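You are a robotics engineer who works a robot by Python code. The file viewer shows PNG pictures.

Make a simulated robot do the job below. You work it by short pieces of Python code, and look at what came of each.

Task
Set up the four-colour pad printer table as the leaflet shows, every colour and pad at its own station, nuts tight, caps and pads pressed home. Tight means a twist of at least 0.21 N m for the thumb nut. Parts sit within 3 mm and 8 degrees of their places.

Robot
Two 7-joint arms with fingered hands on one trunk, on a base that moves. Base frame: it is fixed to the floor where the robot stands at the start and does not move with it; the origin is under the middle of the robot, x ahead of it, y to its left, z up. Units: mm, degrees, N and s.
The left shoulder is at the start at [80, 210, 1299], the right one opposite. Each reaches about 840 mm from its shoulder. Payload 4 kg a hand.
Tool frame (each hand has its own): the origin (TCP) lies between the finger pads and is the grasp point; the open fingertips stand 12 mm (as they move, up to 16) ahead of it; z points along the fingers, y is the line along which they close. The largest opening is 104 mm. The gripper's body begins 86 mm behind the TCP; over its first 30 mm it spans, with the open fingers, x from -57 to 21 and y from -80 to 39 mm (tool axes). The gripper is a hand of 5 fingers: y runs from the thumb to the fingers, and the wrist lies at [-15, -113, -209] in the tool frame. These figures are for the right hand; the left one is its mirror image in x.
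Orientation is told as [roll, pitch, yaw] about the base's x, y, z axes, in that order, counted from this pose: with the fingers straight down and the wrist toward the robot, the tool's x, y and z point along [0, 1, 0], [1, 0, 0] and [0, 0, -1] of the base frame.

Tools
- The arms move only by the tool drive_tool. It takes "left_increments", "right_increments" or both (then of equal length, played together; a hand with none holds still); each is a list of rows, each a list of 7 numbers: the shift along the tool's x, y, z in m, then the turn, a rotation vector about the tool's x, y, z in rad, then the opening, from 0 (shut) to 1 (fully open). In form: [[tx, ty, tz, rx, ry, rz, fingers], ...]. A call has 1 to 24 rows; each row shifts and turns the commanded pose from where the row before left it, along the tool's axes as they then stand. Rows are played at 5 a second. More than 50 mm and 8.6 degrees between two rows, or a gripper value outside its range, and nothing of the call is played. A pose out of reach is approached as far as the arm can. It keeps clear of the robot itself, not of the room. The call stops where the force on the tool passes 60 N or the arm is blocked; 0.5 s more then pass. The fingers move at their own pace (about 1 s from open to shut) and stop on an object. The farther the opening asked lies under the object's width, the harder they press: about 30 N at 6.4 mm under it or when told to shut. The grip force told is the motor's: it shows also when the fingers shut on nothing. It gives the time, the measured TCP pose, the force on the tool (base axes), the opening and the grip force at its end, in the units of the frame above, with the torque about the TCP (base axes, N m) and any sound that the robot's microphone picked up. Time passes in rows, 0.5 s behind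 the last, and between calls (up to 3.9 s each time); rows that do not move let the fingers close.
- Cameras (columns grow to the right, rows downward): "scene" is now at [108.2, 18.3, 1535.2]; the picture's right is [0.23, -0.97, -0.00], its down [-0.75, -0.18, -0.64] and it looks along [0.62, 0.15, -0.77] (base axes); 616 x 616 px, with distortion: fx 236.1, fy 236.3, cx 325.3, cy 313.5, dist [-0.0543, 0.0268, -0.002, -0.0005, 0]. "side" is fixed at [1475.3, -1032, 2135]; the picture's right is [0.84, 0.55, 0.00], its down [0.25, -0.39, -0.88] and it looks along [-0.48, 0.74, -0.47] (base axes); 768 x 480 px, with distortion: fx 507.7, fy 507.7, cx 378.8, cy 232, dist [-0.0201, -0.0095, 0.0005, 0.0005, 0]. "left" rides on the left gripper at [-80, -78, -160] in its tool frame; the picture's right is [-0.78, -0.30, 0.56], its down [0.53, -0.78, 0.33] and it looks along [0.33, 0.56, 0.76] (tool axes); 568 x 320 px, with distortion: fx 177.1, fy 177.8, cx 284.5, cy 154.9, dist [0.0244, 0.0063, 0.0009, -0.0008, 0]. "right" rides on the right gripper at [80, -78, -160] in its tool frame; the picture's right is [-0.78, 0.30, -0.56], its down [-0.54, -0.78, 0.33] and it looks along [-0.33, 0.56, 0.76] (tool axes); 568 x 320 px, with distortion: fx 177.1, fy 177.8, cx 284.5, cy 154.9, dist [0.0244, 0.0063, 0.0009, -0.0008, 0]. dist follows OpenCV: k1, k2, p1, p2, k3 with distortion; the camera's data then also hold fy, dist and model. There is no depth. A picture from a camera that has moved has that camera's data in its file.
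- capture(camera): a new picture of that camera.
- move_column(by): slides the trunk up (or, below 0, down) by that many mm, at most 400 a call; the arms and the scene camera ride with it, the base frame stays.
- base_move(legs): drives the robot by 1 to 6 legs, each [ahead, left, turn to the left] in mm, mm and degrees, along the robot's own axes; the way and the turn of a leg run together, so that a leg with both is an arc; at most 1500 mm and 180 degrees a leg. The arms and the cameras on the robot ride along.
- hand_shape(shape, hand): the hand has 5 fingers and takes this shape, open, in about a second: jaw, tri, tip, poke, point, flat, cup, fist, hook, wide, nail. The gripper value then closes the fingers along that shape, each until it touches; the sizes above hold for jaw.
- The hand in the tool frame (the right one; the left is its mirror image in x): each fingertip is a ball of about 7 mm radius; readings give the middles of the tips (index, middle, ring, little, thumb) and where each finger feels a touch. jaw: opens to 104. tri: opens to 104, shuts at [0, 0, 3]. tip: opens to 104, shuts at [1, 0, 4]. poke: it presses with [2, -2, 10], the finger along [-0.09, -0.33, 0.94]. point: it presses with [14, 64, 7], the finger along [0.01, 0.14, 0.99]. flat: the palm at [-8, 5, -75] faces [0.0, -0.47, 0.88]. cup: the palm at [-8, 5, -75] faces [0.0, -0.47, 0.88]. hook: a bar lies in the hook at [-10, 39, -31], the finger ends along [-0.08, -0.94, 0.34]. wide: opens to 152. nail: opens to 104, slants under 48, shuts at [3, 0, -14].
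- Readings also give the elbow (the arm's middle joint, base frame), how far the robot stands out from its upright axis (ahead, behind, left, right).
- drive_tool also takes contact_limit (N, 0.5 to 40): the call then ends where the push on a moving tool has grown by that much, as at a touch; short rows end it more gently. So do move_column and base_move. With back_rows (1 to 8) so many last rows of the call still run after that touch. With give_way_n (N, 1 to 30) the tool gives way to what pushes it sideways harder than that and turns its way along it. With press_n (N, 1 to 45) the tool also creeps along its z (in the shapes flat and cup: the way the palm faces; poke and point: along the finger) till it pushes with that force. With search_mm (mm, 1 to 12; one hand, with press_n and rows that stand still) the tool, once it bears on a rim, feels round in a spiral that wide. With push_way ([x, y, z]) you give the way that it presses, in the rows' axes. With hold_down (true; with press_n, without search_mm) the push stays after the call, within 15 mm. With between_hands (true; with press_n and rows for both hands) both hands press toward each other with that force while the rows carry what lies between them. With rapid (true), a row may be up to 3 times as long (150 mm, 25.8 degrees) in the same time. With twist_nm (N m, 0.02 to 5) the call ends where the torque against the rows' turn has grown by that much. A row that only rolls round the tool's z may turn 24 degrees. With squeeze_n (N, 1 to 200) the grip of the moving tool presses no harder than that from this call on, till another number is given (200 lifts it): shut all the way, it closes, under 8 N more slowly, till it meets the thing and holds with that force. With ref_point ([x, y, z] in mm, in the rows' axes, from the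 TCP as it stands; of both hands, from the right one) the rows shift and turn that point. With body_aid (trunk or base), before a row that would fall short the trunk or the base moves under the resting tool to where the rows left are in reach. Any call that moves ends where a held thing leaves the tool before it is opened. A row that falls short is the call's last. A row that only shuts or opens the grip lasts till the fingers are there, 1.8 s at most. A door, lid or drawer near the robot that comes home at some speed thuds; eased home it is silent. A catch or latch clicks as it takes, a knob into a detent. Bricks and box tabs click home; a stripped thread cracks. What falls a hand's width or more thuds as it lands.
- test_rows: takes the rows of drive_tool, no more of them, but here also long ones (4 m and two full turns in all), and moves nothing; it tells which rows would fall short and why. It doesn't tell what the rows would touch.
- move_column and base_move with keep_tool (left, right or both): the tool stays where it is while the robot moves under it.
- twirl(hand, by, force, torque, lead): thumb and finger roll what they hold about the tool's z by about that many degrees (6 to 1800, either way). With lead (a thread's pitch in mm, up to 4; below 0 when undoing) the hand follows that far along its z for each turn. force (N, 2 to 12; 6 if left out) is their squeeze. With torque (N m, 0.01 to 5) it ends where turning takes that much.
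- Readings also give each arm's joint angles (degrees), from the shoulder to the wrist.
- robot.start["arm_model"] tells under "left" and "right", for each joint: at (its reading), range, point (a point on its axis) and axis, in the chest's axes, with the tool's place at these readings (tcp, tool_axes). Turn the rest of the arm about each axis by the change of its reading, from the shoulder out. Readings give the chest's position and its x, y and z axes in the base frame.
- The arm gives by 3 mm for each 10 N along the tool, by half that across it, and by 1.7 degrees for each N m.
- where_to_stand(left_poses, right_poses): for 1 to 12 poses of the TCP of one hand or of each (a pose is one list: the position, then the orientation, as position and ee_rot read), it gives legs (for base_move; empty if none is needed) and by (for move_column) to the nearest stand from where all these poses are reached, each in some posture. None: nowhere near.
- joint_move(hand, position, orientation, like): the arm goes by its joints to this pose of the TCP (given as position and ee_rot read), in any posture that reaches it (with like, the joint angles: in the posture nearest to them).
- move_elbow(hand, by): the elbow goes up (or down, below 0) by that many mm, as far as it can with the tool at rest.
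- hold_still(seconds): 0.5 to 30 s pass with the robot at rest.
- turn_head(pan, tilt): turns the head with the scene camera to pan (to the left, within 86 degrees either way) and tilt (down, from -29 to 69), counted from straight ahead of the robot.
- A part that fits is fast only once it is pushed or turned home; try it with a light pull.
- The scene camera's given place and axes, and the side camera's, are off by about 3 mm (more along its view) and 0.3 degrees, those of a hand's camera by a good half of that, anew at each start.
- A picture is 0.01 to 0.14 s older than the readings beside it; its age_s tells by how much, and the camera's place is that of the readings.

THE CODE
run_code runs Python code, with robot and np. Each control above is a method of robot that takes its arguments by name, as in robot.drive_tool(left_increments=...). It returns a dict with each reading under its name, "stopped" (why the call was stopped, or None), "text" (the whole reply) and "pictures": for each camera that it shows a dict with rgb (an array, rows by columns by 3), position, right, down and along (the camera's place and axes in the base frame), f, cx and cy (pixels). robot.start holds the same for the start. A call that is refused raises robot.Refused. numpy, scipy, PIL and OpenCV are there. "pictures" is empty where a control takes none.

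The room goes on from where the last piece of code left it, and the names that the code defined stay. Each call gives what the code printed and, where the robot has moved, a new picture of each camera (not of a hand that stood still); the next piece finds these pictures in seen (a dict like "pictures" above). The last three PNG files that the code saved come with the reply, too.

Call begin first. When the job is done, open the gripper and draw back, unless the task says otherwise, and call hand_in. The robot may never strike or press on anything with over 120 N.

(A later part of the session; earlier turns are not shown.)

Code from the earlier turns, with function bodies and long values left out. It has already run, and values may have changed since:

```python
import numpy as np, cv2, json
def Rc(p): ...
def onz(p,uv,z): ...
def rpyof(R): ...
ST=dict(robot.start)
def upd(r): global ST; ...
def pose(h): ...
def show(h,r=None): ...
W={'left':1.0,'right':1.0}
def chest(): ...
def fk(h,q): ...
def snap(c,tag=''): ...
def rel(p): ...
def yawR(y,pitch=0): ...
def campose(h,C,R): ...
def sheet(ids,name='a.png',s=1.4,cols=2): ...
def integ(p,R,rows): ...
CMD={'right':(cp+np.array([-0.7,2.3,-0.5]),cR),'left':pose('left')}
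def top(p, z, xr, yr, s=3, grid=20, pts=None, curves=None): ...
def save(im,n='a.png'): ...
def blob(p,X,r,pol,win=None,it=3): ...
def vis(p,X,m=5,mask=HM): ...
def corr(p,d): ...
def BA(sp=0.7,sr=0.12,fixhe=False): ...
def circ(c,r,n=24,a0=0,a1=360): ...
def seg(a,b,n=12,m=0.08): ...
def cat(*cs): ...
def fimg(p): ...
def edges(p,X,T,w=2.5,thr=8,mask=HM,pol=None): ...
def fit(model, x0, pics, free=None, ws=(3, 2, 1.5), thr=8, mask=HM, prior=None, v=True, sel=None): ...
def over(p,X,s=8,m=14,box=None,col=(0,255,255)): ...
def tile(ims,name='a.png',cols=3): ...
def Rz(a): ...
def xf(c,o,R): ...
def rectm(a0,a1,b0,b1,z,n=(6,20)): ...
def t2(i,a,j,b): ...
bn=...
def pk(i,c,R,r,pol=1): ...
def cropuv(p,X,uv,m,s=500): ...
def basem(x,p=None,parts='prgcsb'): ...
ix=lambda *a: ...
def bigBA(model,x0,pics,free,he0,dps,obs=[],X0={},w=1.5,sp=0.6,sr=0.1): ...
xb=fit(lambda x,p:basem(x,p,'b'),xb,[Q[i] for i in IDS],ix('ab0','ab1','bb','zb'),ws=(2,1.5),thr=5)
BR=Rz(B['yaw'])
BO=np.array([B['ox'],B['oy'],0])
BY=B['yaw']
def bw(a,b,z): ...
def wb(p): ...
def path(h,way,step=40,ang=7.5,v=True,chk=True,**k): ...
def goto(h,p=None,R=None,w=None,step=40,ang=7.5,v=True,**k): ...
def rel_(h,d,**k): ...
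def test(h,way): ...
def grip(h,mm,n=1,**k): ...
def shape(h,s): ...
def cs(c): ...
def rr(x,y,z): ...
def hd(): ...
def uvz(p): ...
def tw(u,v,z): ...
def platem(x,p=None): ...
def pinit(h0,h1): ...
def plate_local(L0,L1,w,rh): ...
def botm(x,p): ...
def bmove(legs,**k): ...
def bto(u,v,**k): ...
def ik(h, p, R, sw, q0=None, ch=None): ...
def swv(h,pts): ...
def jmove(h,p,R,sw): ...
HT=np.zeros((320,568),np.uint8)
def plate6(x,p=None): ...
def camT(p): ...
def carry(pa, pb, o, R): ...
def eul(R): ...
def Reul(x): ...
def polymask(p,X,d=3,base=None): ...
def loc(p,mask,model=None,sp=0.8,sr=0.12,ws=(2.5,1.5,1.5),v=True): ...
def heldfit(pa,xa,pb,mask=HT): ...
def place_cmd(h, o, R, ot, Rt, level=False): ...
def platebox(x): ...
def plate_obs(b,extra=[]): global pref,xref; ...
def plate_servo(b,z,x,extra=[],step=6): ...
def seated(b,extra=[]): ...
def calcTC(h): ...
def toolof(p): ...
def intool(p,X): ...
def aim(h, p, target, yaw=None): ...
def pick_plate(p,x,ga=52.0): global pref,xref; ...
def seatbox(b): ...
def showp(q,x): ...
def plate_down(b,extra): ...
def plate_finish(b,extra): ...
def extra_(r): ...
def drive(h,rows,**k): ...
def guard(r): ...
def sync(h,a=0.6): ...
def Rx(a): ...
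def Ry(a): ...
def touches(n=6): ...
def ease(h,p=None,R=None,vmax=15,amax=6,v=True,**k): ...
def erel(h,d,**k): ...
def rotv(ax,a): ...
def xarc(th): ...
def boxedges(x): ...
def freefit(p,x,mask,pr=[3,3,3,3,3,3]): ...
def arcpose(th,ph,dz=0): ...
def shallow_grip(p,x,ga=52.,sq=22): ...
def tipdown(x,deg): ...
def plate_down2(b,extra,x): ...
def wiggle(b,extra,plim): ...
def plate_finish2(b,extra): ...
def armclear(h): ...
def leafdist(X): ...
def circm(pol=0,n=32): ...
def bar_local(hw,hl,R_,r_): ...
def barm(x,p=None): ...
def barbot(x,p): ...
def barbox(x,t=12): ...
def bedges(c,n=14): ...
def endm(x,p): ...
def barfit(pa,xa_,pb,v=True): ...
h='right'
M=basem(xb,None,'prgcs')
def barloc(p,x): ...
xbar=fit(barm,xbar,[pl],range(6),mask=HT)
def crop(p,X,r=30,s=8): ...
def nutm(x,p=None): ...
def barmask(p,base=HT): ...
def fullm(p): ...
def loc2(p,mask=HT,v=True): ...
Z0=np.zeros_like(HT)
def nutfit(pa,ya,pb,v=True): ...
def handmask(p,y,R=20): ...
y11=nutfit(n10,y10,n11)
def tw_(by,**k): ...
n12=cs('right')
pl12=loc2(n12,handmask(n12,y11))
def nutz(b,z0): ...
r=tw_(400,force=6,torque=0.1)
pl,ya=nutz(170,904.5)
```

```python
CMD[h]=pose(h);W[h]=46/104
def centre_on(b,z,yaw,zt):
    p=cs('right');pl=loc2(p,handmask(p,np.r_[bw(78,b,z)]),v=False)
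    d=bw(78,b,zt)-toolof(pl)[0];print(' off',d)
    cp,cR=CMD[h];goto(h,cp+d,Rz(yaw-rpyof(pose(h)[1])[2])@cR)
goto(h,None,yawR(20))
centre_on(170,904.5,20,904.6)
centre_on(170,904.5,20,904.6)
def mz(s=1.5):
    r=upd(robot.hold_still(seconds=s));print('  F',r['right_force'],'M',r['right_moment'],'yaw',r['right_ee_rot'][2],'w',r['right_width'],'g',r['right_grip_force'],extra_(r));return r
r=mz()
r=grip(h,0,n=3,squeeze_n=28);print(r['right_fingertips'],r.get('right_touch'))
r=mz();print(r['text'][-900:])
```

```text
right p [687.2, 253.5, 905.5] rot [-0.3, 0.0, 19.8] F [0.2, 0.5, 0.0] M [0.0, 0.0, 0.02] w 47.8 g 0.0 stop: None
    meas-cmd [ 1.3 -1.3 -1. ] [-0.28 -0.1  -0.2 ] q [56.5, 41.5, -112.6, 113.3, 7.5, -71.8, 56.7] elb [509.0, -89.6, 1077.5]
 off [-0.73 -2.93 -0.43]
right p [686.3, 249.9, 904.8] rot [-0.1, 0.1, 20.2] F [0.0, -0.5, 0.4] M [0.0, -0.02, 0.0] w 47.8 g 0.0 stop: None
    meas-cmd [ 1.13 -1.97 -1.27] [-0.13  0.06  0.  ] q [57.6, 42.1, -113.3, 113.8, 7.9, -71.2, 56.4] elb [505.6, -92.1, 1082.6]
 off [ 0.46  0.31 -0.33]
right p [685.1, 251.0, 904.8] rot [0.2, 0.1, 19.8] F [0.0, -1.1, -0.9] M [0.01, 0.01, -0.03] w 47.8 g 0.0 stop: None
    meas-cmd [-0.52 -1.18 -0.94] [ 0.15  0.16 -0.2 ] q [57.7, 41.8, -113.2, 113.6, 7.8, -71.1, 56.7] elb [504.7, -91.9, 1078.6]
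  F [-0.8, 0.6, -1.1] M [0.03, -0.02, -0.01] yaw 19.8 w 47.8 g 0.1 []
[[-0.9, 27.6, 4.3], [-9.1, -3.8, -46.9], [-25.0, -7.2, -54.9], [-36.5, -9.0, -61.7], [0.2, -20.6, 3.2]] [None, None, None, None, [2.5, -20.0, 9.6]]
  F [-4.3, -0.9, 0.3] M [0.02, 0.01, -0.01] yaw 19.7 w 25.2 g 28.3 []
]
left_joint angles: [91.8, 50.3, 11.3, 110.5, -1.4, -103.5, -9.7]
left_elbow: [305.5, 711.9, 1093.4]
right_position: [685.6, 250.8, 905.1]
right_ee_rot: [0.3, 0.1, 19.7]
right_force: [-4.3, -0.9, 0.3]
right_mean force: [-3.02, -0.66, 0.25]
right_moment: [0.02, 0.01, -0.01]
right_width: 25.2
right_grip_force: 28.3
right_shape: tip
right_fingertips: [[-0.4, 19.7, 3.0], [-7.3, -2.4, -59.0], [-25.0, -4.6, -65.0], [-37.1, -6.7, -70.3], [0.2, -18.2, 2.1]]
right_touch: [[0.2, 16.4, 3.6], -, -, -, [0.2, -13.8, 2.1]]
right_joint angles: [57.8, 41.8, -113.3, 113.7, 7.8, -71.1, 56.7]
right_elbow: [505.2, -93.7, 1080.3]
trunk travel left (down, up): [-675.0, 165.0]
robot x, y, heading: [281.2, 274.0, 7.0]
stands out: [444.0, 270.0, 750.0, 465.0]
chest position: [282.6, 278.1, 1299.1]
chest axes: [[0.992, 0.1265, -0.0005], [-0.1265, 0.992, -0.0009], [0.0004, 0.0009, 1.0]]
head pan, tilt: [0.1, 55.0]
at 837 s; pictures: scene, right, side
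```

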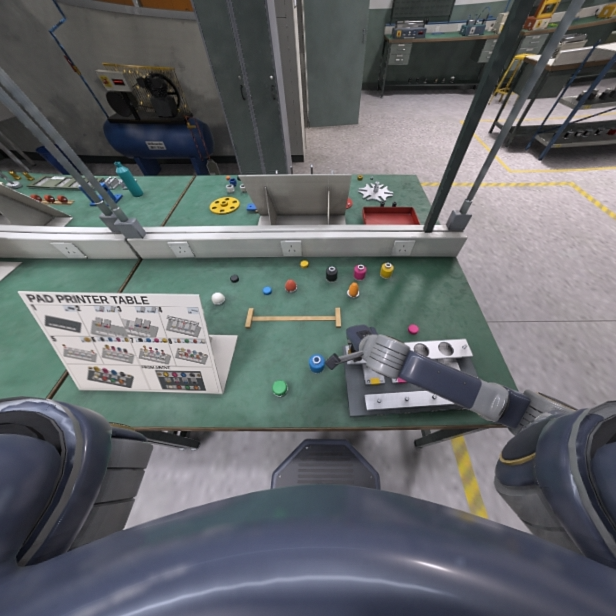

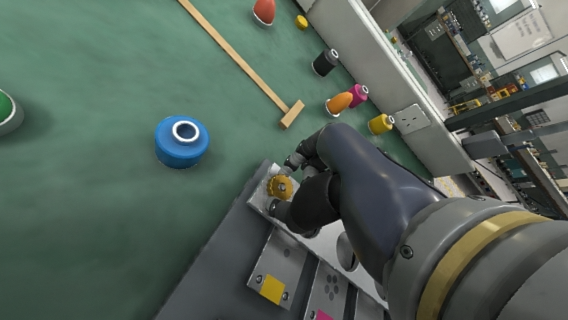

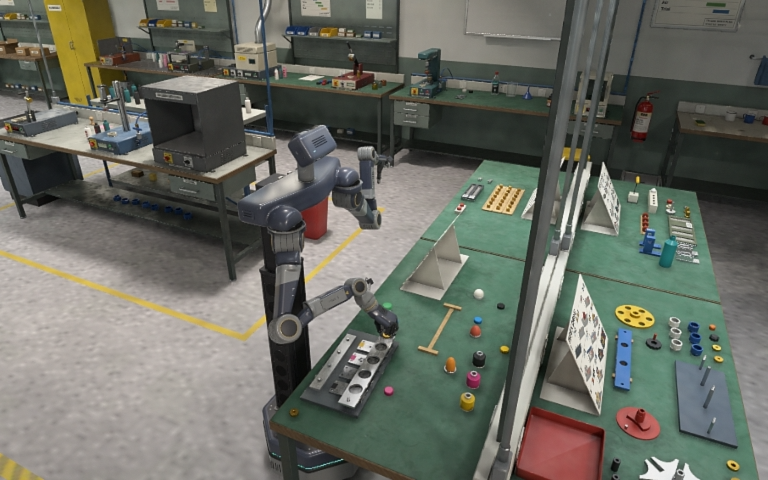

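```python
def tighten(n=12,lim=0.30,st=3):
    out=[]
    for i in range(n):
        cp,cR=CMD[h];r=goto(h,cp,Rz(-st)@cR,ang=1.0,v=False)
        m=r['right_moment'][2];out.append(m)
        print(i,'yaw',r['right_ee_rot'][2],'M',r['right_moment'],'F',r['right_force'],'w',r['right_width'],r['right_fingertips'][0],r['right_fingertips'][4])
        if m>=lim: break
    return out
t1=tighten(10)
```

```text
0 yaw 17.1 M [0.01, 0.01, 0.01] F [-2.7, -0.7, 0.3] w 25.3 [1.0, 19.8, 3.3] [0.2, -18.2, 2.1]
1 yaw 14.2 M [0.01, 0.0, 0.07] F [-1.9, 0.6, 0.6] w 25.3 [1.0, 19.8, 3.3] [-1.2, -17.8, 3.1]
2 yaw 11.3 M [0.04, 0.01, 0.12] F [-2.9, 0.8, -0.3] w 25.0 [0.8, 19.1, 3.2] [-2.5, -18.4, 2.1]
3 yaw 8.0 M [0.01, 0.03, 0.15] F [-2.3, 0.7, 0.3] w 25.2 [0.8, 19.1, 3.2] [-2.5, -18.4, 2.1]
4 yaw 5.4 M [0.03, 0.04, 0.21] F [-3.1, 0.5, -0.3] w 24.9 [1.6, 18.9, 3.3] [-1.7, -18.0, 2.3]
5 yaw 2.5 M [0.03, 0.02, 0.17] F [-3.5, -0.9, 0.0] w 25.2 [1.6, 18.9, 3.3] [-0.4, -18.6, 2.5]
6 yaw -0.4 M [0.01, -0.01, 0.29] F [-3.2, -2.1, 0.7] w 25.2 [1.6, 18.9, 3.3] [0.9, -18.2, 2.0]
7 yaw -3.6 M [0.02, 0.08, 0.2] F [-3.5, -3.5, 0.2] w 25.6 [1.6, 18.9, 3.3] [1.5, -17.8, 3.8]
8 yaw -6.7 M [0.0, 0.0, 0.29] F [-2.9, -2.1, 2.3] w 25.6 [1.6, 18.9, 3.3] [1.6, -17.5, 3.0]
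9 yaw -9.6 M [0.01, 0.01, 0.2] F [-2.5, -2.3, 1.4] w 25.4 [2.1, 19.5, 3.4] [1.6, -17.5, 3.0]
at 850 s; pictures: scene, right, side
```

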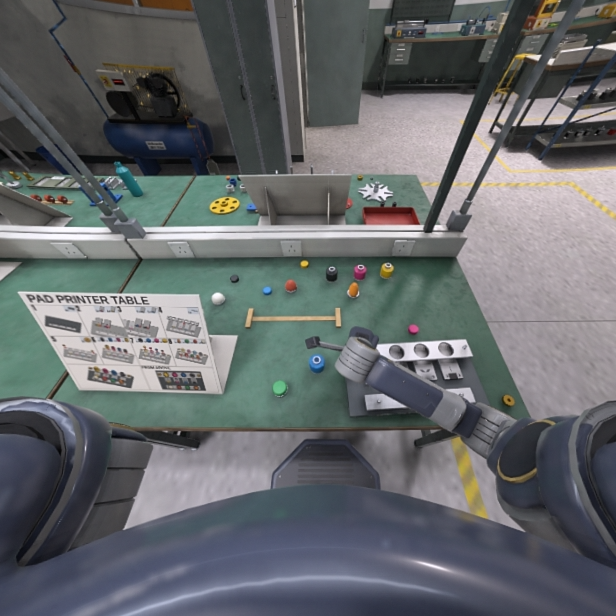

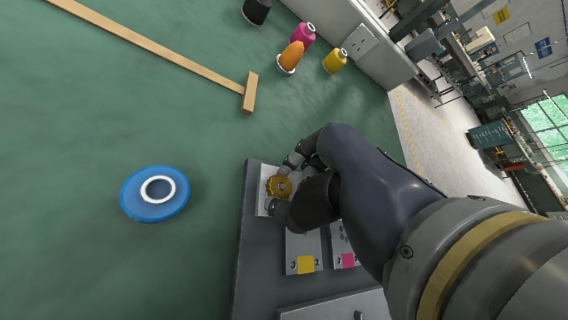

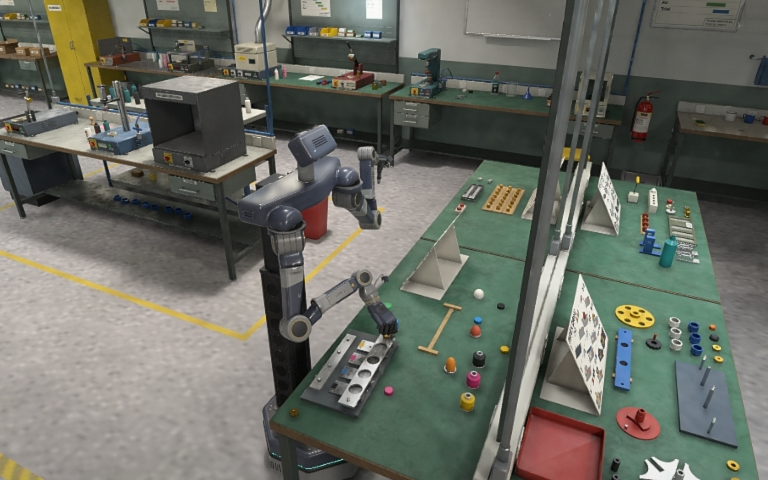

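```python
def mavg(n=5):
    v=[];f=[]
    for i in range(n):
        r=upd(robot.hold_still(seconds=0.5));v.append(r['right_moment']);f.append(r['right_force'])
    v=np.array(v);print('  Mz',v[:,2],'mean',v.mean(0),'F',np.mean(f,0));return v[:,2].mean()
mavg(5)
pa=cs('right')
cp,cR=CMD[h]
goto(h,cp,Rz(4)@cR,ang=1.0,v=False)
grip(h,44,n=2)
mavg(4)
goto(h,None,yawR(28))
centre_on(170,904.5,28,904.3)
centre_on(170,904.5,28,904.3)
r=grip(h,0,n=3,squeeze_n=32);show(h,r);print(r['right_fingertips'],r.get('right_touch'))
t2=tighten(10,lim=0.34)
mavg(4)
```

```text
Mz [0.23 0.25 0.25 0.17 0.19] mean [ 0.01 -0.01  0.22] F [-0.08 -1.54  0.82]
  Mz [ 0.   -0.03  0.02  0.  ] mean [-0.01  0.01 -0.  ] F [ 0.22 -0.15  0.05]
right p [686.0, 249.6, 905.0] rot [-0.1, 0.2, 28.0] F [0.3, 0.0, -0.1] M [0.01, 0.0, 0.01] w 45.7 g 0.0 stop: None
    meas-cmd [ 0.38 -2.58 -0.74] [-0.18  0.13  0.  ] q [58.7, 46.2, -114.3, 113.7, 13.6, -64.8, 50.3] elb [512.6, -103.6, 1098.0]
 off [0.37 0.56 0.37]
right p [686.1, 251.7, 905.9] rot [0.0, 0.2, 27.7] F [0.0, 0.6, 0.0] M [0.0, -0.01, 0.0] w 45.7 g 0.0 stop: None
    meas-cmd [ 0.11 -1.04 -0.21] [-0.09  0.18 -0.3 ] q [58.4, 46.1, -113.8, 113.5, 13.7, -64.9, 50.3] elb [513.0, -104.8, 1096.4]
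 off [-0.31 -0.81 -0.93]
right p [687.7, 248.8, 904.2] rot [0.0, 0.1, 28.3] F [0.0, 0.1, 0.8] M [-0.04, 0.02, 0.01] w 45.7 g 0.0 stop: None
    meas-cmd [ 2.02 -3.13 -0.97] [-0.05  0.09 -0.  ] q [58.8, 46.5, -114.2, 113.5, 14.1, -64.3, 49.8] elb [510.4, -106.4, 1098.3]
right p [688.6, 250.0, 903.7] rot [0.0, 0.1, 28.1] F [3.4, 1.6, 0.6] M [0.0, -0.01, -0.02] w 37.4 g 11.0 stop: None
[[-0.8, 27.2, 4.1], [-8.3, -3.6, -51.9], [-24.0, -6.3, -59.0], [-36.5, -8.0, -65.1], [0.4, -22.1, 1.8]] [[3.3, 29.8, 12.3], None, None, None, [2.4, -19.1, 4.9]]
0 yaw 25.2 M [0.04, -0.07, 0.06] F [1.8, 1.4, 0.0] w 36.3 [0.2, 26.7, 3.8] [-1.3, -21.4, 1.9]
right p [687.2, 250.0, 905.2] rot [0.0, -0.6, 22.0] F [0.1, 0.5, 0.0] M [0.09, -0.18, 0.05] w 30.4 g 30.3 stop: stopped in row 3 (right hand): the held thing left the tool; the commanded pose is now the measured one
Traceback (most recent call last):
  File "code100", line 4, in tighten
    cp,cR=CMD[h];r=goto(h,cp,Rz(-st)@cR,ang=1.0,v=False)
                   ~~~~^^^^^^^^^^^^^^^^^^^^^^^^^^^^^^^^^
  File "code17", line 24, in goto
    return path(h,[(p0 if p is None else p,Ra if R is None else R,w)],step,ang,v,**k)
  File "code17", line 18, in path
    r=drive(h,rows[i:i+24],**k)
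  File "code40", line 11, in drive
    if r['stopped'] and not('changed by as much' in r['stopped'] or 'twist_nm' in k or 'search_mm' in k): show(h,r);raise Exception('STOP: '+r['stopped'])
                                                                                                                    ^^^^^^^^^^^^^^^^^^^^^^^^^^^^^^^^^^^^^^
Exception: STOP: stopped in row 3 (right hand): the held thing left the tool; the commanded pose is now the measured one
at 868 s; pictures: scene, right, side
```

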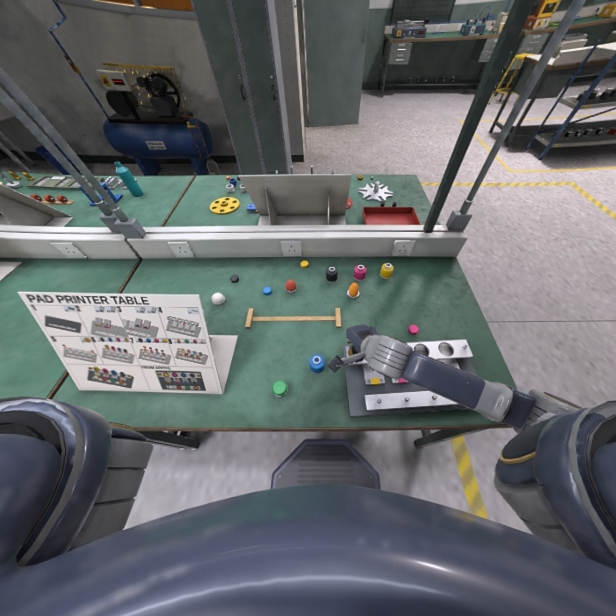

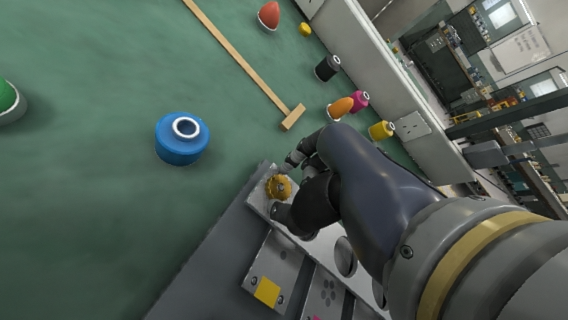

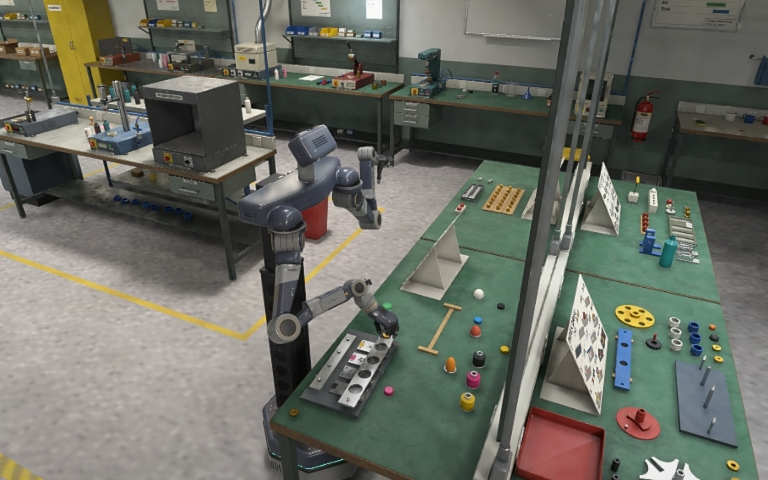

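```python
CMD[h]=pose(h)
grip(h,44,n=2)
cp,cR=CMD[h]
goto(h,cp+[0,0,1.5],yawR(28))
centre_on(170,904.5,28,905.5)
r=grip(h,0,n=4,squeeze_n=32);show(h,r);print(r['right_fingertips'],r.get('right_touch'))
if r['right_width']<29:
    t2=tighten(10,lim=0.34)
    mavg(4)
```

```text
right p [688.0, 249.1, 906.1] rot [0.0, 0.3, 27.9] F [1.0, 0.4, 0.9] M [-0.01, -0.03, -0.03] w 43.7 g 0.1 stop: None
    meas-cmd [ 0.8 -0.9 -0.6] [-0.14  0.27 -0.1 ] q [58.6, 46.6, -113.9, 113.6, 14.2, -64.8, 50.2] elb [515.8, -107.1, 1101.5]
 off [-1.07  1.75 -0.81]
right p [687.1, 250.7, 906.1] rot [0.0, 0.5, 28.3] F [0.2, -0.7, 0.7] M [-0.02, 0.0, -0.01] w 43.7 g 0.0 stop: None
    meas-cmd [ 0.97 -1.05  0.21] [-0.24  0.44  0.2 ] q [58.2, 46.5, -113.8, 113.4, 14.3, -64.6, 49.9] elb [511.3, -106.3, 1099.5]
right p [684.4, 252.0, 905.3] rot [0.0, 0.3, 28.3] F [-1.5, -1.3, 0.9] M [0.01, -0.02, -0.01] w 22.8 g 30.3 stop: None
[[1.1, 19.1, 2.7], [-7.9, -2.6, -57.1], [-25.5, -6.2, -63.2], [-37.6, -6.2, -68.5], [0.9, -19.4, 3.3]] [[-0.4, 15.3, 2.9], None, None, None, [-0.7, -13.6, 3.2]]
0 yaw 25.5 M [0.03, 0.03, 0.11] F [-1.8, 2.1, -0.8] w 22.7 [1.4, 18.6, 4.1] [0.4, -19.0, 2.4]
1 yaw 22.5 M [0.0, -0.01, 0.09] F [-1.9, 0.6, -0.2] w 22.6 [1.1, 18.4, 3.1] [-0.8, -19.1, 1.8]
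2 yaw 19.8 M [0.02, -0.01, 0.21] F [-3.2, 1.4, 0.7] w 22.1 [1.1, 18.4, 3.1] [-2.0, -19.5, 3.3]
3 yaw 16.7 M [0.01, 0.02, 0.29] F [-2.8, 2.7, -0.8] w 22.1 [1.1, 18.4, 3.1] [-2.0, -19.5, 3.3]
4 yaw 13.9 M [0.05, 0.02, 0.31] F [-0.9, 4.7, 0.0] w 22.2 [1.1, 18.4, 3.1] [-1.0, -19.4, 3.6]
5 yaw 10.9 M [0.05, -0.03, 0.37] F [-1.1, 3.3, 0.4] w 22.3 [1.1, 18.4, 3.1] [-0.4, -19.3, 1.7]
  Mz [0.04 0.05 0.08 0.08] mean [0.01 0.01 0.06] F [16.15 12.48 -5.  ]
at 885 s; pictures: scene, right, side
```

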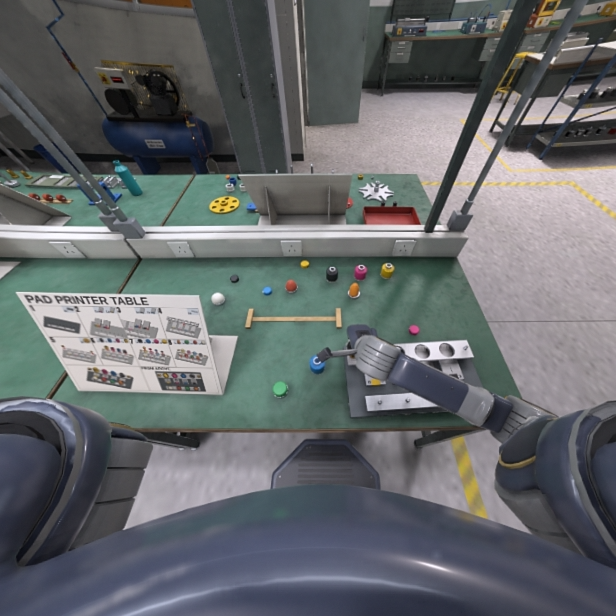

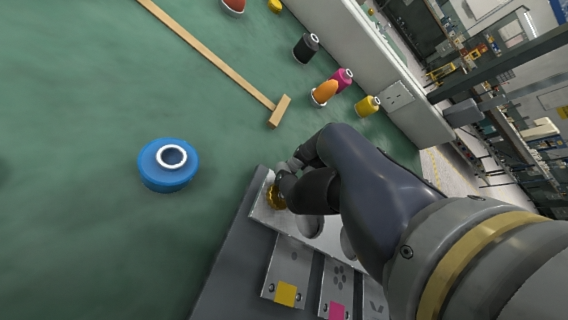

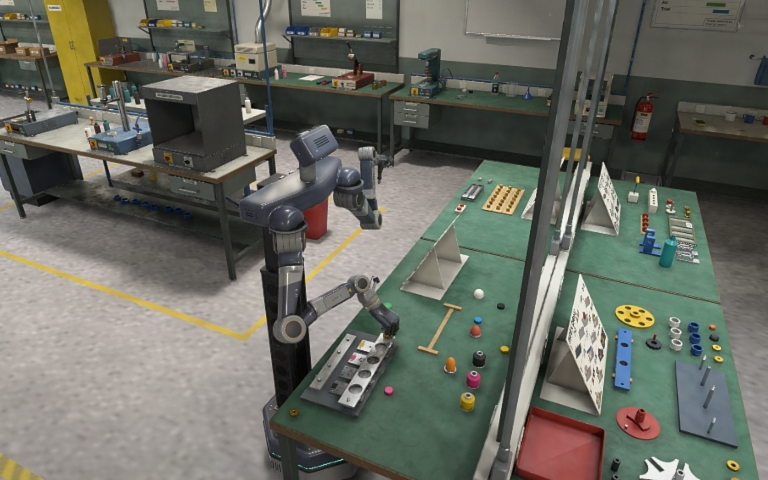

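```python
print(ST['right_fingertips'],ST.get('right_touch'),ST['right_position'],ST['right_width'])
r=grip(h,46,n=2,squeeze_n=10);show(h,r)
CMD[h]=(pose(h)[0],yawR(pose(h) and rpyof(pose(h)[1])[2])) if False else CMD[h]
r=rel_(h,[0,0,25],step=8)
goto(h,bw(70,90,945),yawR(BY))
q1=cs('right');pl=loc2(q1,handmask(q1,np.r_[bw(78,170,904.5)]))
ya=fit(nutm,np.r_[bw(78,170,904.5),14.3,4.3],[pl],[0,1,2],mask=Z0,prior=[.3,.3,3,1,1]);print(wb(ya[:3]))
save(over(pl,np.r_[fullm(pl)[0],nutm(ya)[0]],s=3,box=(50,40,400,320)),'a.png')
save(crop(pl,bw(78,170,900),30,12),'b.png')
```

```text
[[2.0, 11.1, 3.3], [-7.4, -1.8, -59.0], [-24.6, -4.1, -66.4], [-37.1, -5.3, -70.8], [11.4, 16.5, -9.8]] [[0.5, 10.3, 0.8], None, None, None, None] [693.4, 255.9, 905.1] 11.0
right p [701.8, 259.4, 910.4] rot [1.2, -1.5, 9.5] F [24.9, 20.4, 6.1] M [0.09, -0.02, -0.35] w 53.8 g 0.0 stop: None
right p [685.8, 250.7, 930.4] rot [0.0, 0.4, 10.2] F [-0.2, -0.8, 0.2] M [0.02, 0.01, -0.04] w 46.7 g 0.1 stop: None
    meas-cmd [-0.33 -1.05 -0.49] [-0.07  0.39  0.1 ] q [53.1, 36.6, -106.2, 116.1, 3.7, -83.6, 60.6] elb [502.0, -67.1, 1063.7]
right p [694.5, 167.9, 943.2] rot [0.1, 0.3, 10.7] F [0.1, 0.6, 0.3] M [0.01, -0.04, -0.01] w 46.4 g 0.0 stop: None
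    meas-cmd [ 0.61 -2.89 -1.8 ] [ 0.04  0.31 -0.03] q [73.9, 47.8, -113.4, 122.8, 14.0, -74.1, 54.2] elb [459.8, -139.0, 1107.2]
 loc [ 0.67 -0.72  1.79  0.24  0.03  0.09] n 71 med 0.35
 fit [686.85 251.4  903.46  14.3    4.3 ] sd [0.28 0.37 0.81] n [16] med px 0.31
[ 78.09 170.51 903.46]
at 892 s; pictures: scene, right, side, a.png, b.png
```

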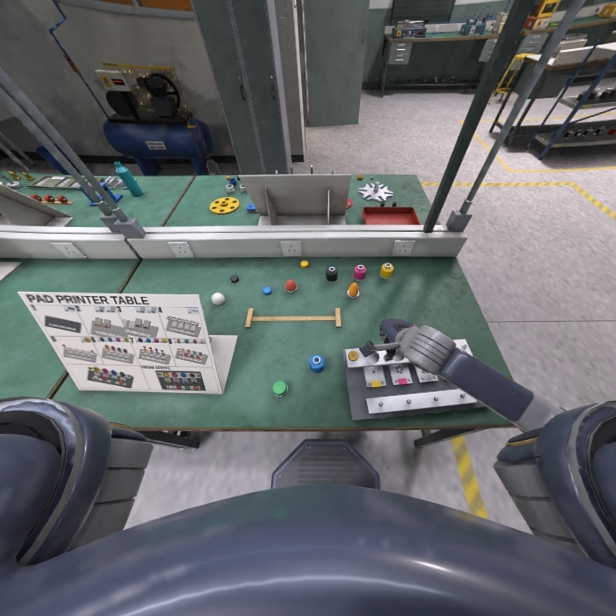

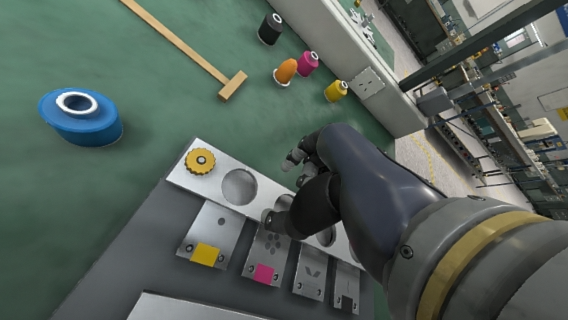

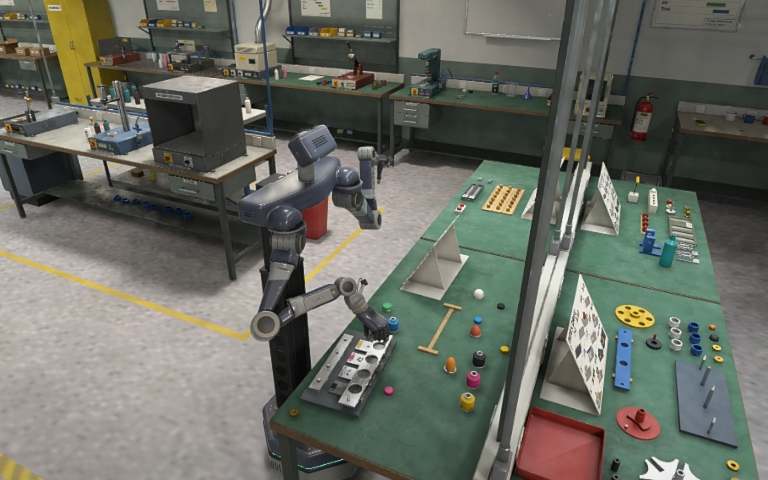

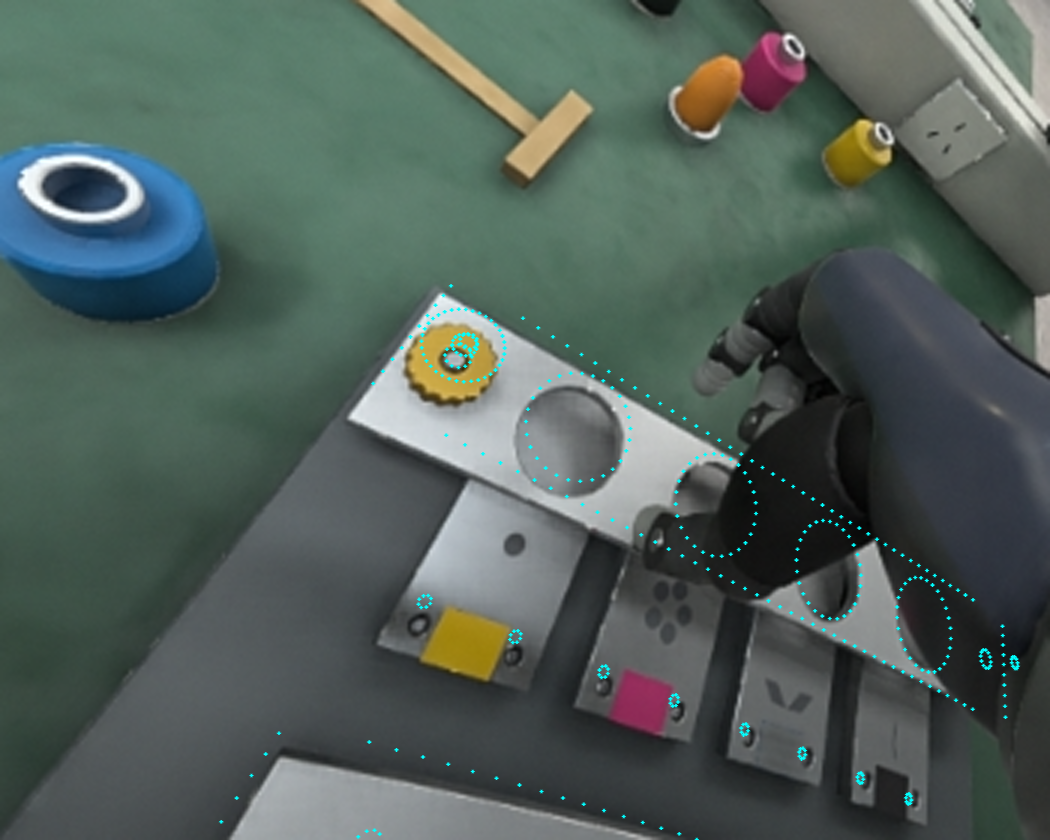

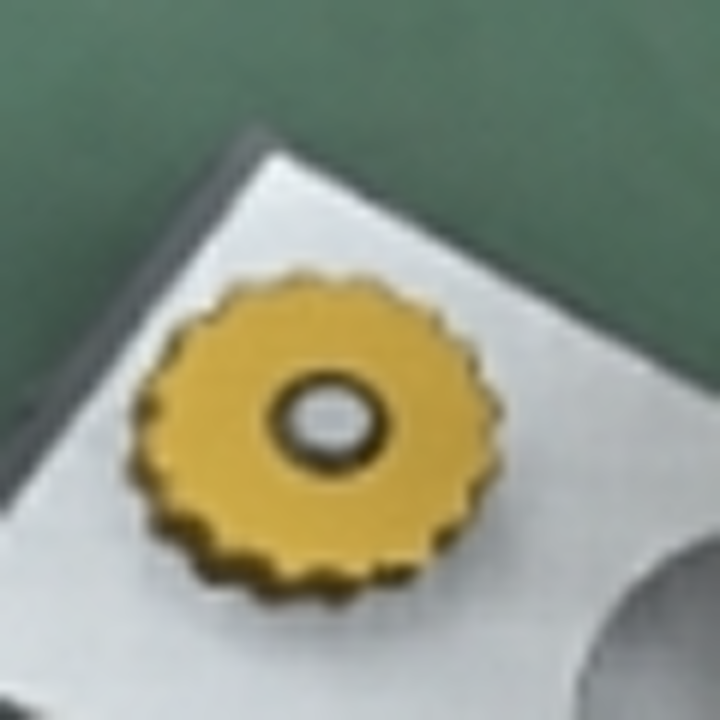

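```python
print(bn,xb,BY)
goto(h,bw(20,0,960),yawR(BY))
q2=cs('right')
goto(h,bw(40,-110,960),yawR(BY+10))
q3=cs('right')
xb0=xb.copy();xbar0=xbar.copy()
def asm(x,p):
    # whole assembly moved by x=[dx,dy,dyaw] about the base origin
    o=np.array([xb0[bn.index('ox')],xb0[bn.index('oy')],0]);R=Rz(x[2])
    B=basem(xb0,None,'prg');b=barm(xbar0)
    X=np.r_[B[0],b[0]];T=np.r_[B[1],b[1]]
    return (X-o)@R.T+o+[x[0],x[1],0],T@R.T,np.r_[B[2],b[2]]
# first guess from two points seen in q1
A=onz(q1,np.array([50+455/3,40+358/3]),908.2);B_=onz(q1,np.array([50+908/3,40+803/3]),876)
print(wb(A),wb(B_))
xs=fit(asm,[-4,-2,1.0],[q1,q2,q3],mask=HT,ws=(6,4,3,2,1.5))
tile([over(p,asm(xs,p)[0],s=2,box=(0,0,400,320)) for p in (q1,q2,q3)],'a.png',2)
```

```text
['ox', 'oy', 'yaw', 'zp', 'pitch', 'pd', 'rp', 'ag', 'zg', 'rg', 'ar0', 'ar1', 'br', 'zr', 'as', 'bs', 'zc', 'rc', 'zs', 'rs', 'ab0', 'ab1', 'bb', 'zb'] [641.86  69.34  10.73 873.24  76.    36.03   2.02 -58.13 887.03   3.77 -77.8  -38.49 149.88 877.88  78.04 169.99 883.57   9.76 908.23   2.95 -87.73 120.11
 193.98 866.  ] 10.72615652769146
right p [662.3, 71.5, 958.8] rot [0.1, 0.3, 10.6] F [-0.3, 0.6, 0.3] M [0.01, 0.02, 0.0] w 46.4 g 0.0 stop: None
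    meas-cmd [ 0.79 -1.56 -1.2 ] [ 0.04  0.31 -0.13] q [97.9, 66.2, -122.2, 130.0, 24.8, -56.0, 47.5] elb [364.8, -199.1, 1189.1]
right p [702.9, -31.4, 958.7] rot [0.0, 0.2, 20.6] F [0.0, 0.6, -0.7] M [-0.02, 0.02, 0.0] w 46.4 g 0.1 stop: None
    meas-cmd [ 1.27 -0.1  -1.3 ] [-0.07  0.19 -0.13] q [93.5, 94.9, -125.6, 112.3, 67.4, -19.0, 17.7] elb [389.1, -221.8, 1335.9]
[ 67.35 170.19 908.2 ] [  -5.02 -130.61  876.  ]
 fit [-5.12 -2.77  1.89] sd [0.03 0.04 0.02] n [186, 266, 343] med px 0.32
at 897 s; pictures: scene, right, side, a.png
```

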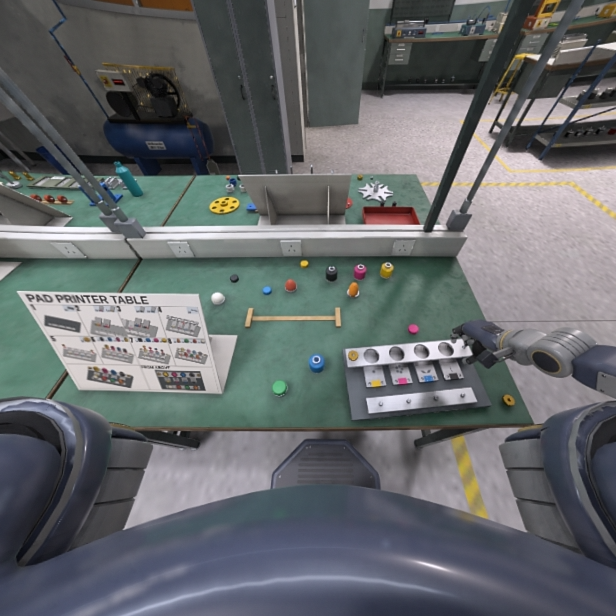

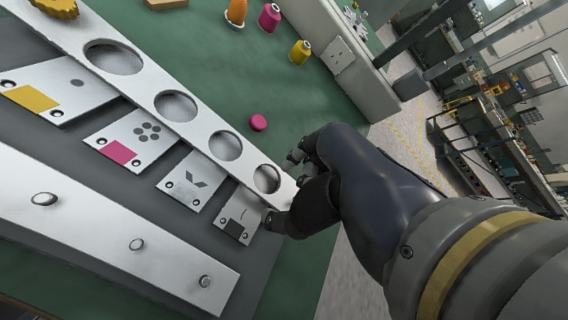

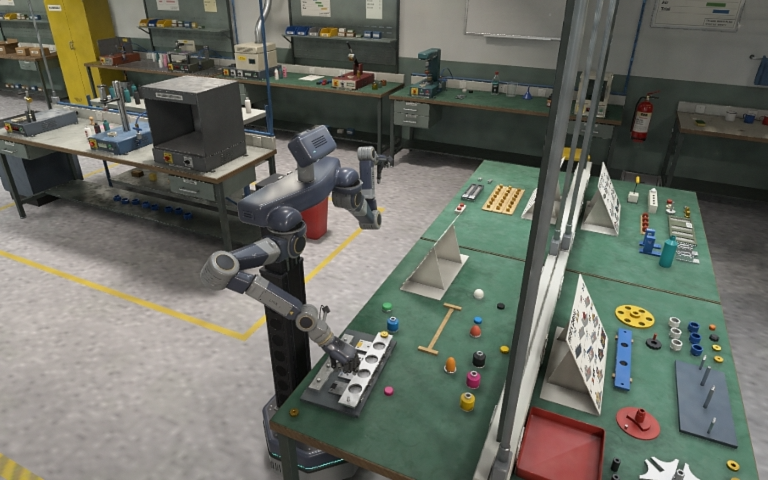

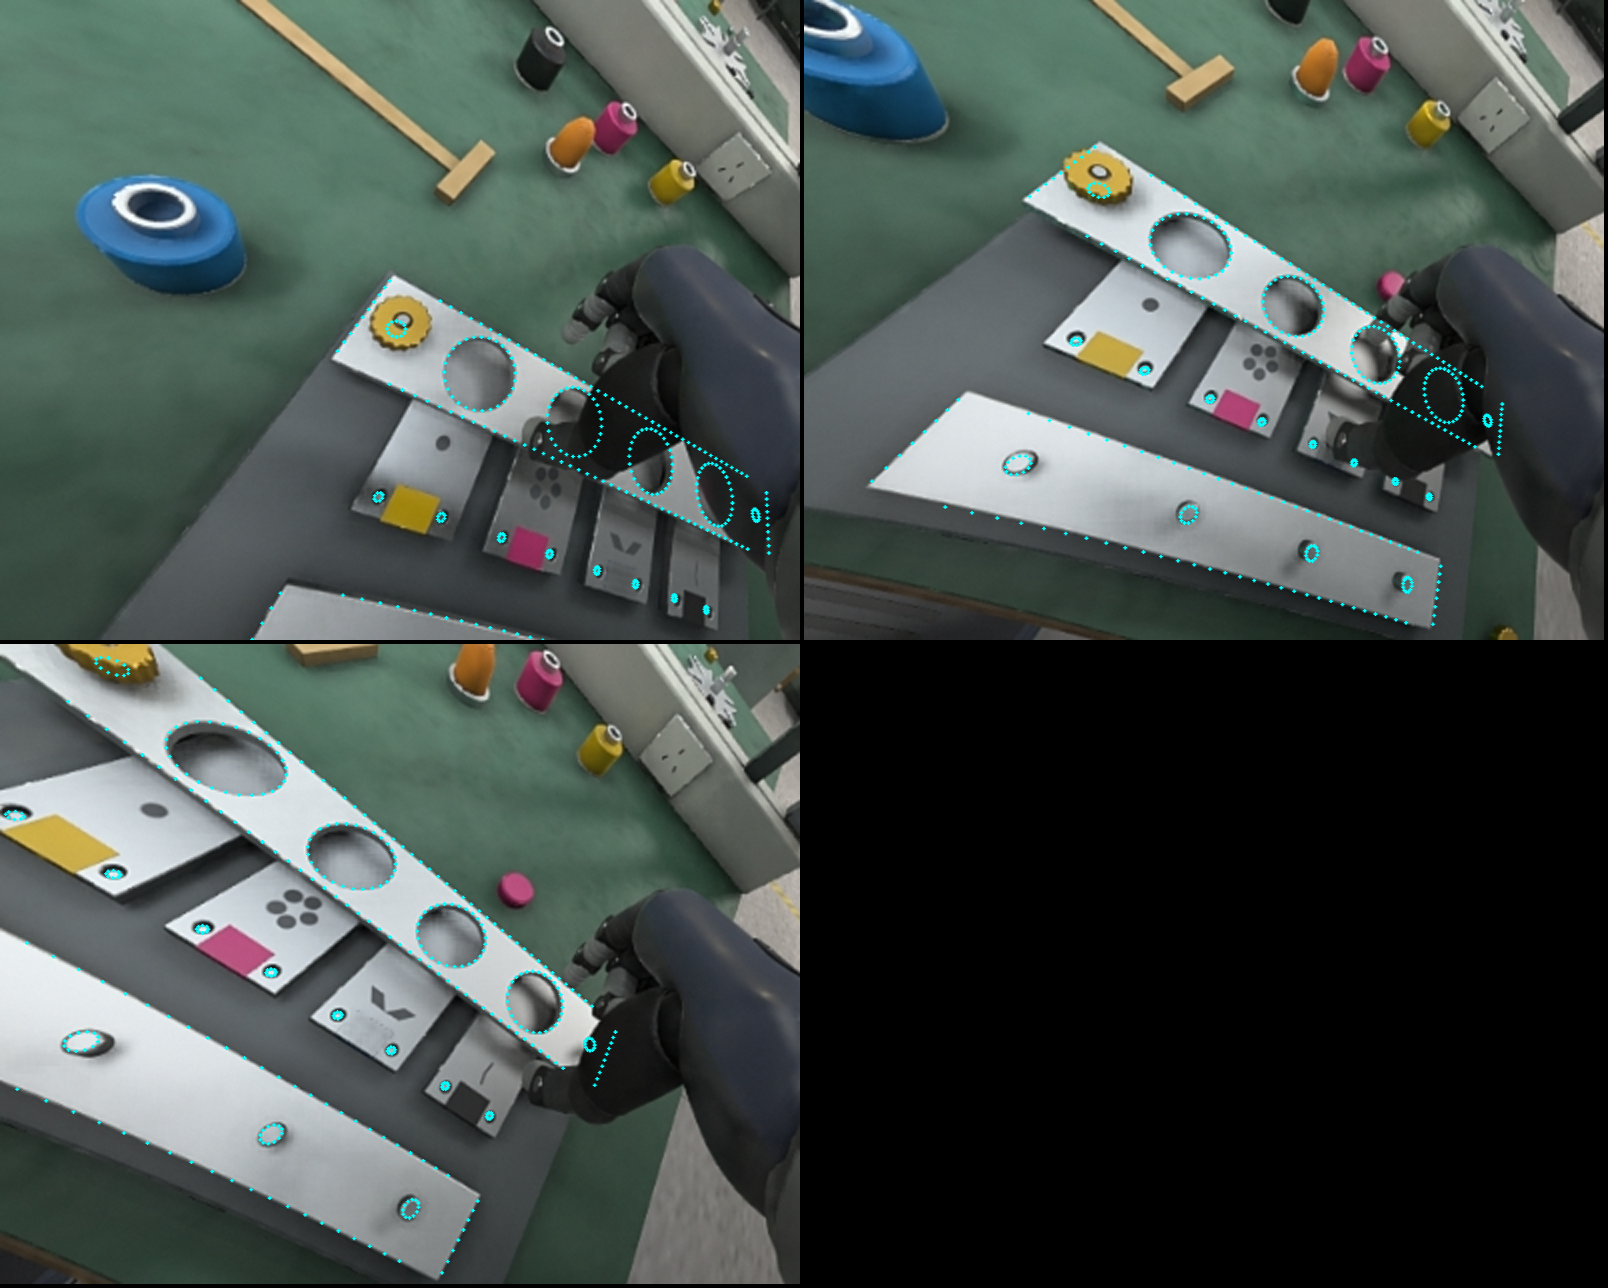

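```python
BO0=BO.copy();BY0=BY
def setbase(x):
    global xb,xbar,BO,BR,BY,M
    o=np.array([xb0[0],xb0[1],0]);R=Rz(x[2])
    xb=xb0.copy();xb[0]+=x[0];xb[1]+=x[1];xb[2]+=x[2]
    xbar=xbar0.copy();xbar[:3]=R@(xbar0[:3]-o)+o+[x[0],x[1],0];xbar[3]+=x[2]
    BO=np.array([xb[0],xb[1],0]);BY=xb[2];BR=Rz(BY);M=basem(xb,None,'prgcs')
setbase(xs)
goto(h,bw(40,-60,985),yawR(0))
r=bto(-195,397)
show(h)
print(ST['robot x, y, heading'],ST['right_joint angles'],ST['right_elbow'])
for yaw in (-40,-20,0):
    print(yaw,test(h,[(np.array([612,-198,950.]),yawR(yaw),None),(np.array([612,-198,862.]),yawR(yaw),None),(np.array([612,-198,950.]),yawR(yaw),None),(bw(78,-170,950),yawR(yaw),None),(bw(78,-170,903),yawR(yaw),None)])['text'][:200])
```

```text
right p [688.6, 16.4, 981.9] rot [-0.2, 0.2, 0.0] F [0.1, -0.3, 0.1] M [-0.04, 0.0, 0.01] w 46.4 g 0.0 stop: None
    meas-cmd [-0.29 -0.36 -3.1 ] [-0.2  0.2  0. ] q [97.1, 75.5, -114.0, 127.5, 34.1, -56.0, 54.2] elb [368.8, -216.0, 1232.4]
base [289.3, 178.5, 7.4] [-194.48  397.  ] None
right p [698.0, -79.0, 982.2] rot [-0.1, 0.2, 0.1] F [-0.9, -0.2, -0.7] M [0.0, -0.02, 0.0] w 46.4 g 0.1 stop: None
[289.3, 178.5, 7.4] [97.2, 75.7, -113.9, 127.5, 34.2, -55.9, 54.1] [380.0, -309.6, 1232.2]
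every row is in reach
right fingertips at the last pose, as now bent (base frame): [[772.0, -101.0, 900.0], [742.0, -86.0, 951.0], [728.0, -96.0, 959.0], [720.0, -104.0, 966.0], [726.0, -62.0, 901.0]]
-40 every row is in reach
right fingertips at the last pose, as now bent (base frame): [[772.0, -101.0, 900.0], [742.0, -86.0, 951.0], [728.0, -96.0, 959.0], [720.0, -104.0, 966.0], [726.0, -62.0, 901.0]]
right hand would fall short: row 2 (row 2: joint 1, 3 at its end (1 is at the shoulder); short by 23.0 mm and 0.0 degrees; another posture of the arm reaches the last pose; with body_aid the robot looks for a place from which the rows are in reach)
right fingertips at the last pose, as now bent (base frame): [[778.0, -92.0, 900.0], [744.0, -88.0, 951.0], [734.0, -103.0, 959.0], [730.0, -113.0, 966.0], [720.0, -71.0, 901.0]]
-20 right hand would fall short: row 2 (row 2: joint 1, 3 at its end (1 is at the shoulder); short by 23.0 mm and 0.0 degrees; another posture of the arm reaches the last pose; with body_aid the robot loo
right hand would fall short: row 1, 2, 3, 4 (row 1: the arm would meet the robot's body; short by 35.0 mm and 0.0 degrees; another posture of the arm reaches the last pose; with body_aid the robot looks for a place from which the rows are in reach)
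right fingertips at the last pose, as now bent (base frame): [[779.0, -82.0, 900.0], [746.0, -90.0, 951.0], [743.0, -107.0, 959.0], [742.0, -118.0, 966.0], [718.0, -82.0, 901.0]]
0 right hand would fall short: row 1, 2, 3, 4 (row 1: the arm would meet the robot's body; short by 35.0 mm and 0.0 degrees; another posture of the arm reaches the last pose; with body_aid the robot loo
at 903 s; pictures: scene, right, left, side
```

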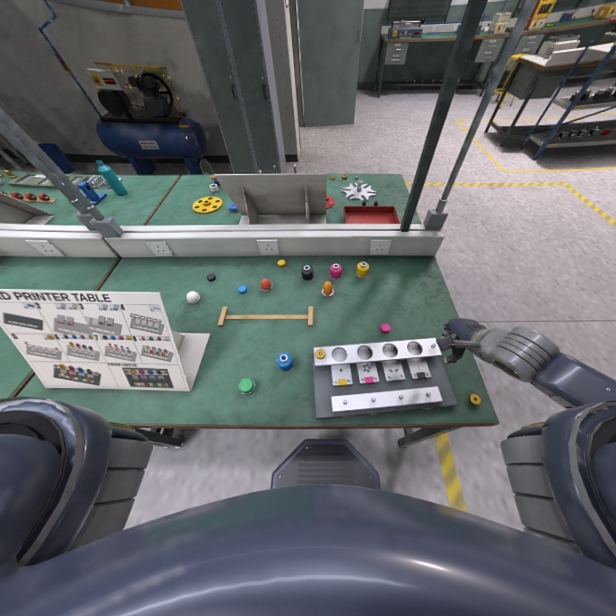

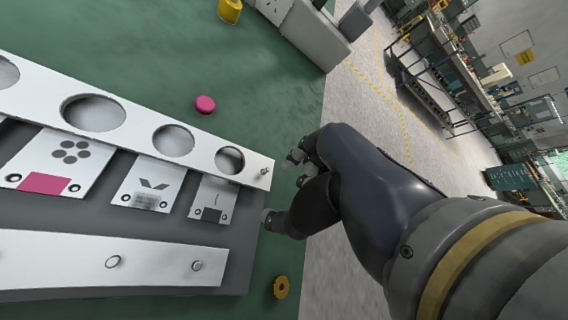

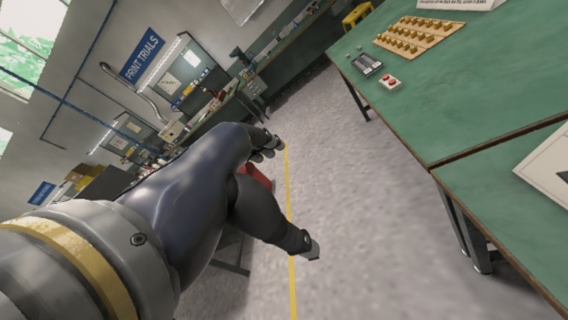

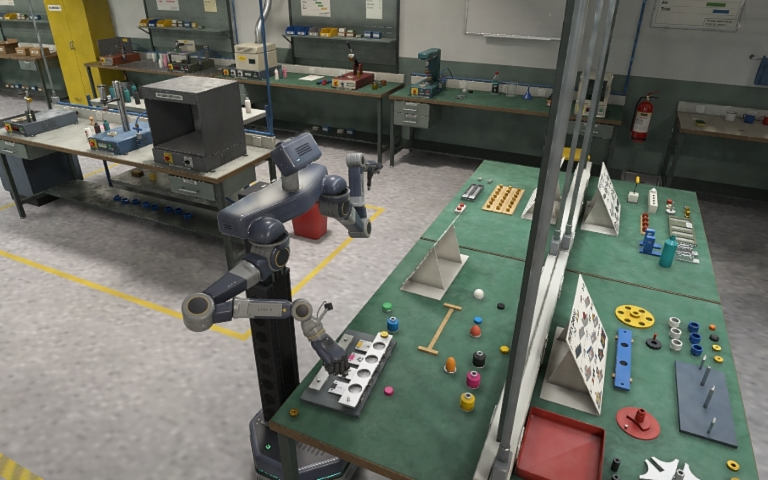

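```python
r=bto(-330,397,keep_tool='right')
CMD[h]=(pose(h)[0],yawR(0))if False else CMD[h]
show(h);print(ST['right_joint angles'],ST['right_elbow'])
for yaw in (-10,10,30):
    t=test(h,[(np.array([612,-198,950.]),yawR(yaw),None),(np.array([612,-198,862.]),yawR(yaw),None),(np.array([612,-198,950.]),yawR(yaw),None),(bw(78,-170,950),yawR(yaw),None),(bw(78,-170,903),yawR(yaw),None)])
    for P in ([612,-198,862.],bw(78,-170,903)): print([ (sw,ik(h,P,yawR(yaw),sw)[0].round(),round(ik(h,P,yawR(yaw),sw)[2])) for sw in (30,60)])
```

```text
base [151.5, 163.8, 6.9] [-333.03  399.69] None
right p [694.7, -81.0, 983.5] rot [-0.1, 0.3, -0.1] F [0.3, 0.2, 1.1] M [0.03, -0.01, 0.01] w 46.4 g 0.0 stop: None
[71.0, 74.9, -101.2, 102.1, 44.6, -56.6, 51.1] [369.2, -301.1, 1226.7]
every row is in reach
right fingertips at the last pose, as now bent (base frame): [[780.0, -88.0, 899.0], [746.0, -90.0, 950.0], [739.0, -106.0, 958.0], [736.0, -116.0, 965.0], [720.0, -77.0, 900.0]]
[(30, array([-67., -23.,  88.,  97.,  24., -58.,  -1.]), 40), (60, array([ 106.,   45., -107.,   97.,   29.,  -48.,   24.]), 1)]
[(30, array([ 51.,  32., -57.,  82.,  12., -66.,  25.]), 49), (60, array([ 60.,  51., -87.,  82.,  25., -60.,  46.]), 47)]
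every row is in reach
right fingertips at the last pose, as now bent (base frame): [[780.0, -77.0, 899.0], [749.0, -91.0, 950.0], [748.0, -108.0, 958.0], [749.0, -119.0, 965.0], [720.0, -88.0, 900.0]]
[(30, array([107.,  24., -81.,  92.,  42., -63., -31.]), 0), (60, array([ 106.,   46., -101.,   92.,   53.,  -47.,  -14.]), 1)]
[(30, array([ 54.,  34., -54.,  80.,  29., -63.,  -3.]), 52), (60, array([ 64.,  52., -85.,  80.,  42., -51.,  15.]), 43)]
every row is in reach
right fingertips at the last pose, as now bent (base frame): [[776.0, -67.0, 899.0], [752.0, -91.0, 950.0], [757.0, -107.0, 958.0], [761.0, -117.0, 965.0], [724.0, -98.0, 900.0]]
[(30, array([ 96.,  27., -67.,  84.,  55., -72., -55.]), 11), (60, array([101.,  47., -94.,  84.,  73., -54., -45.]), 6)]
[(30, array([ 53.,  37., -49.,  73.,  46., -66., -31.]), 49), (60, array([ 63.,  53., -81.,  73.,  64., -51., -20.]), 44)]
at 911 s; pictures: scene, right, left, side
```

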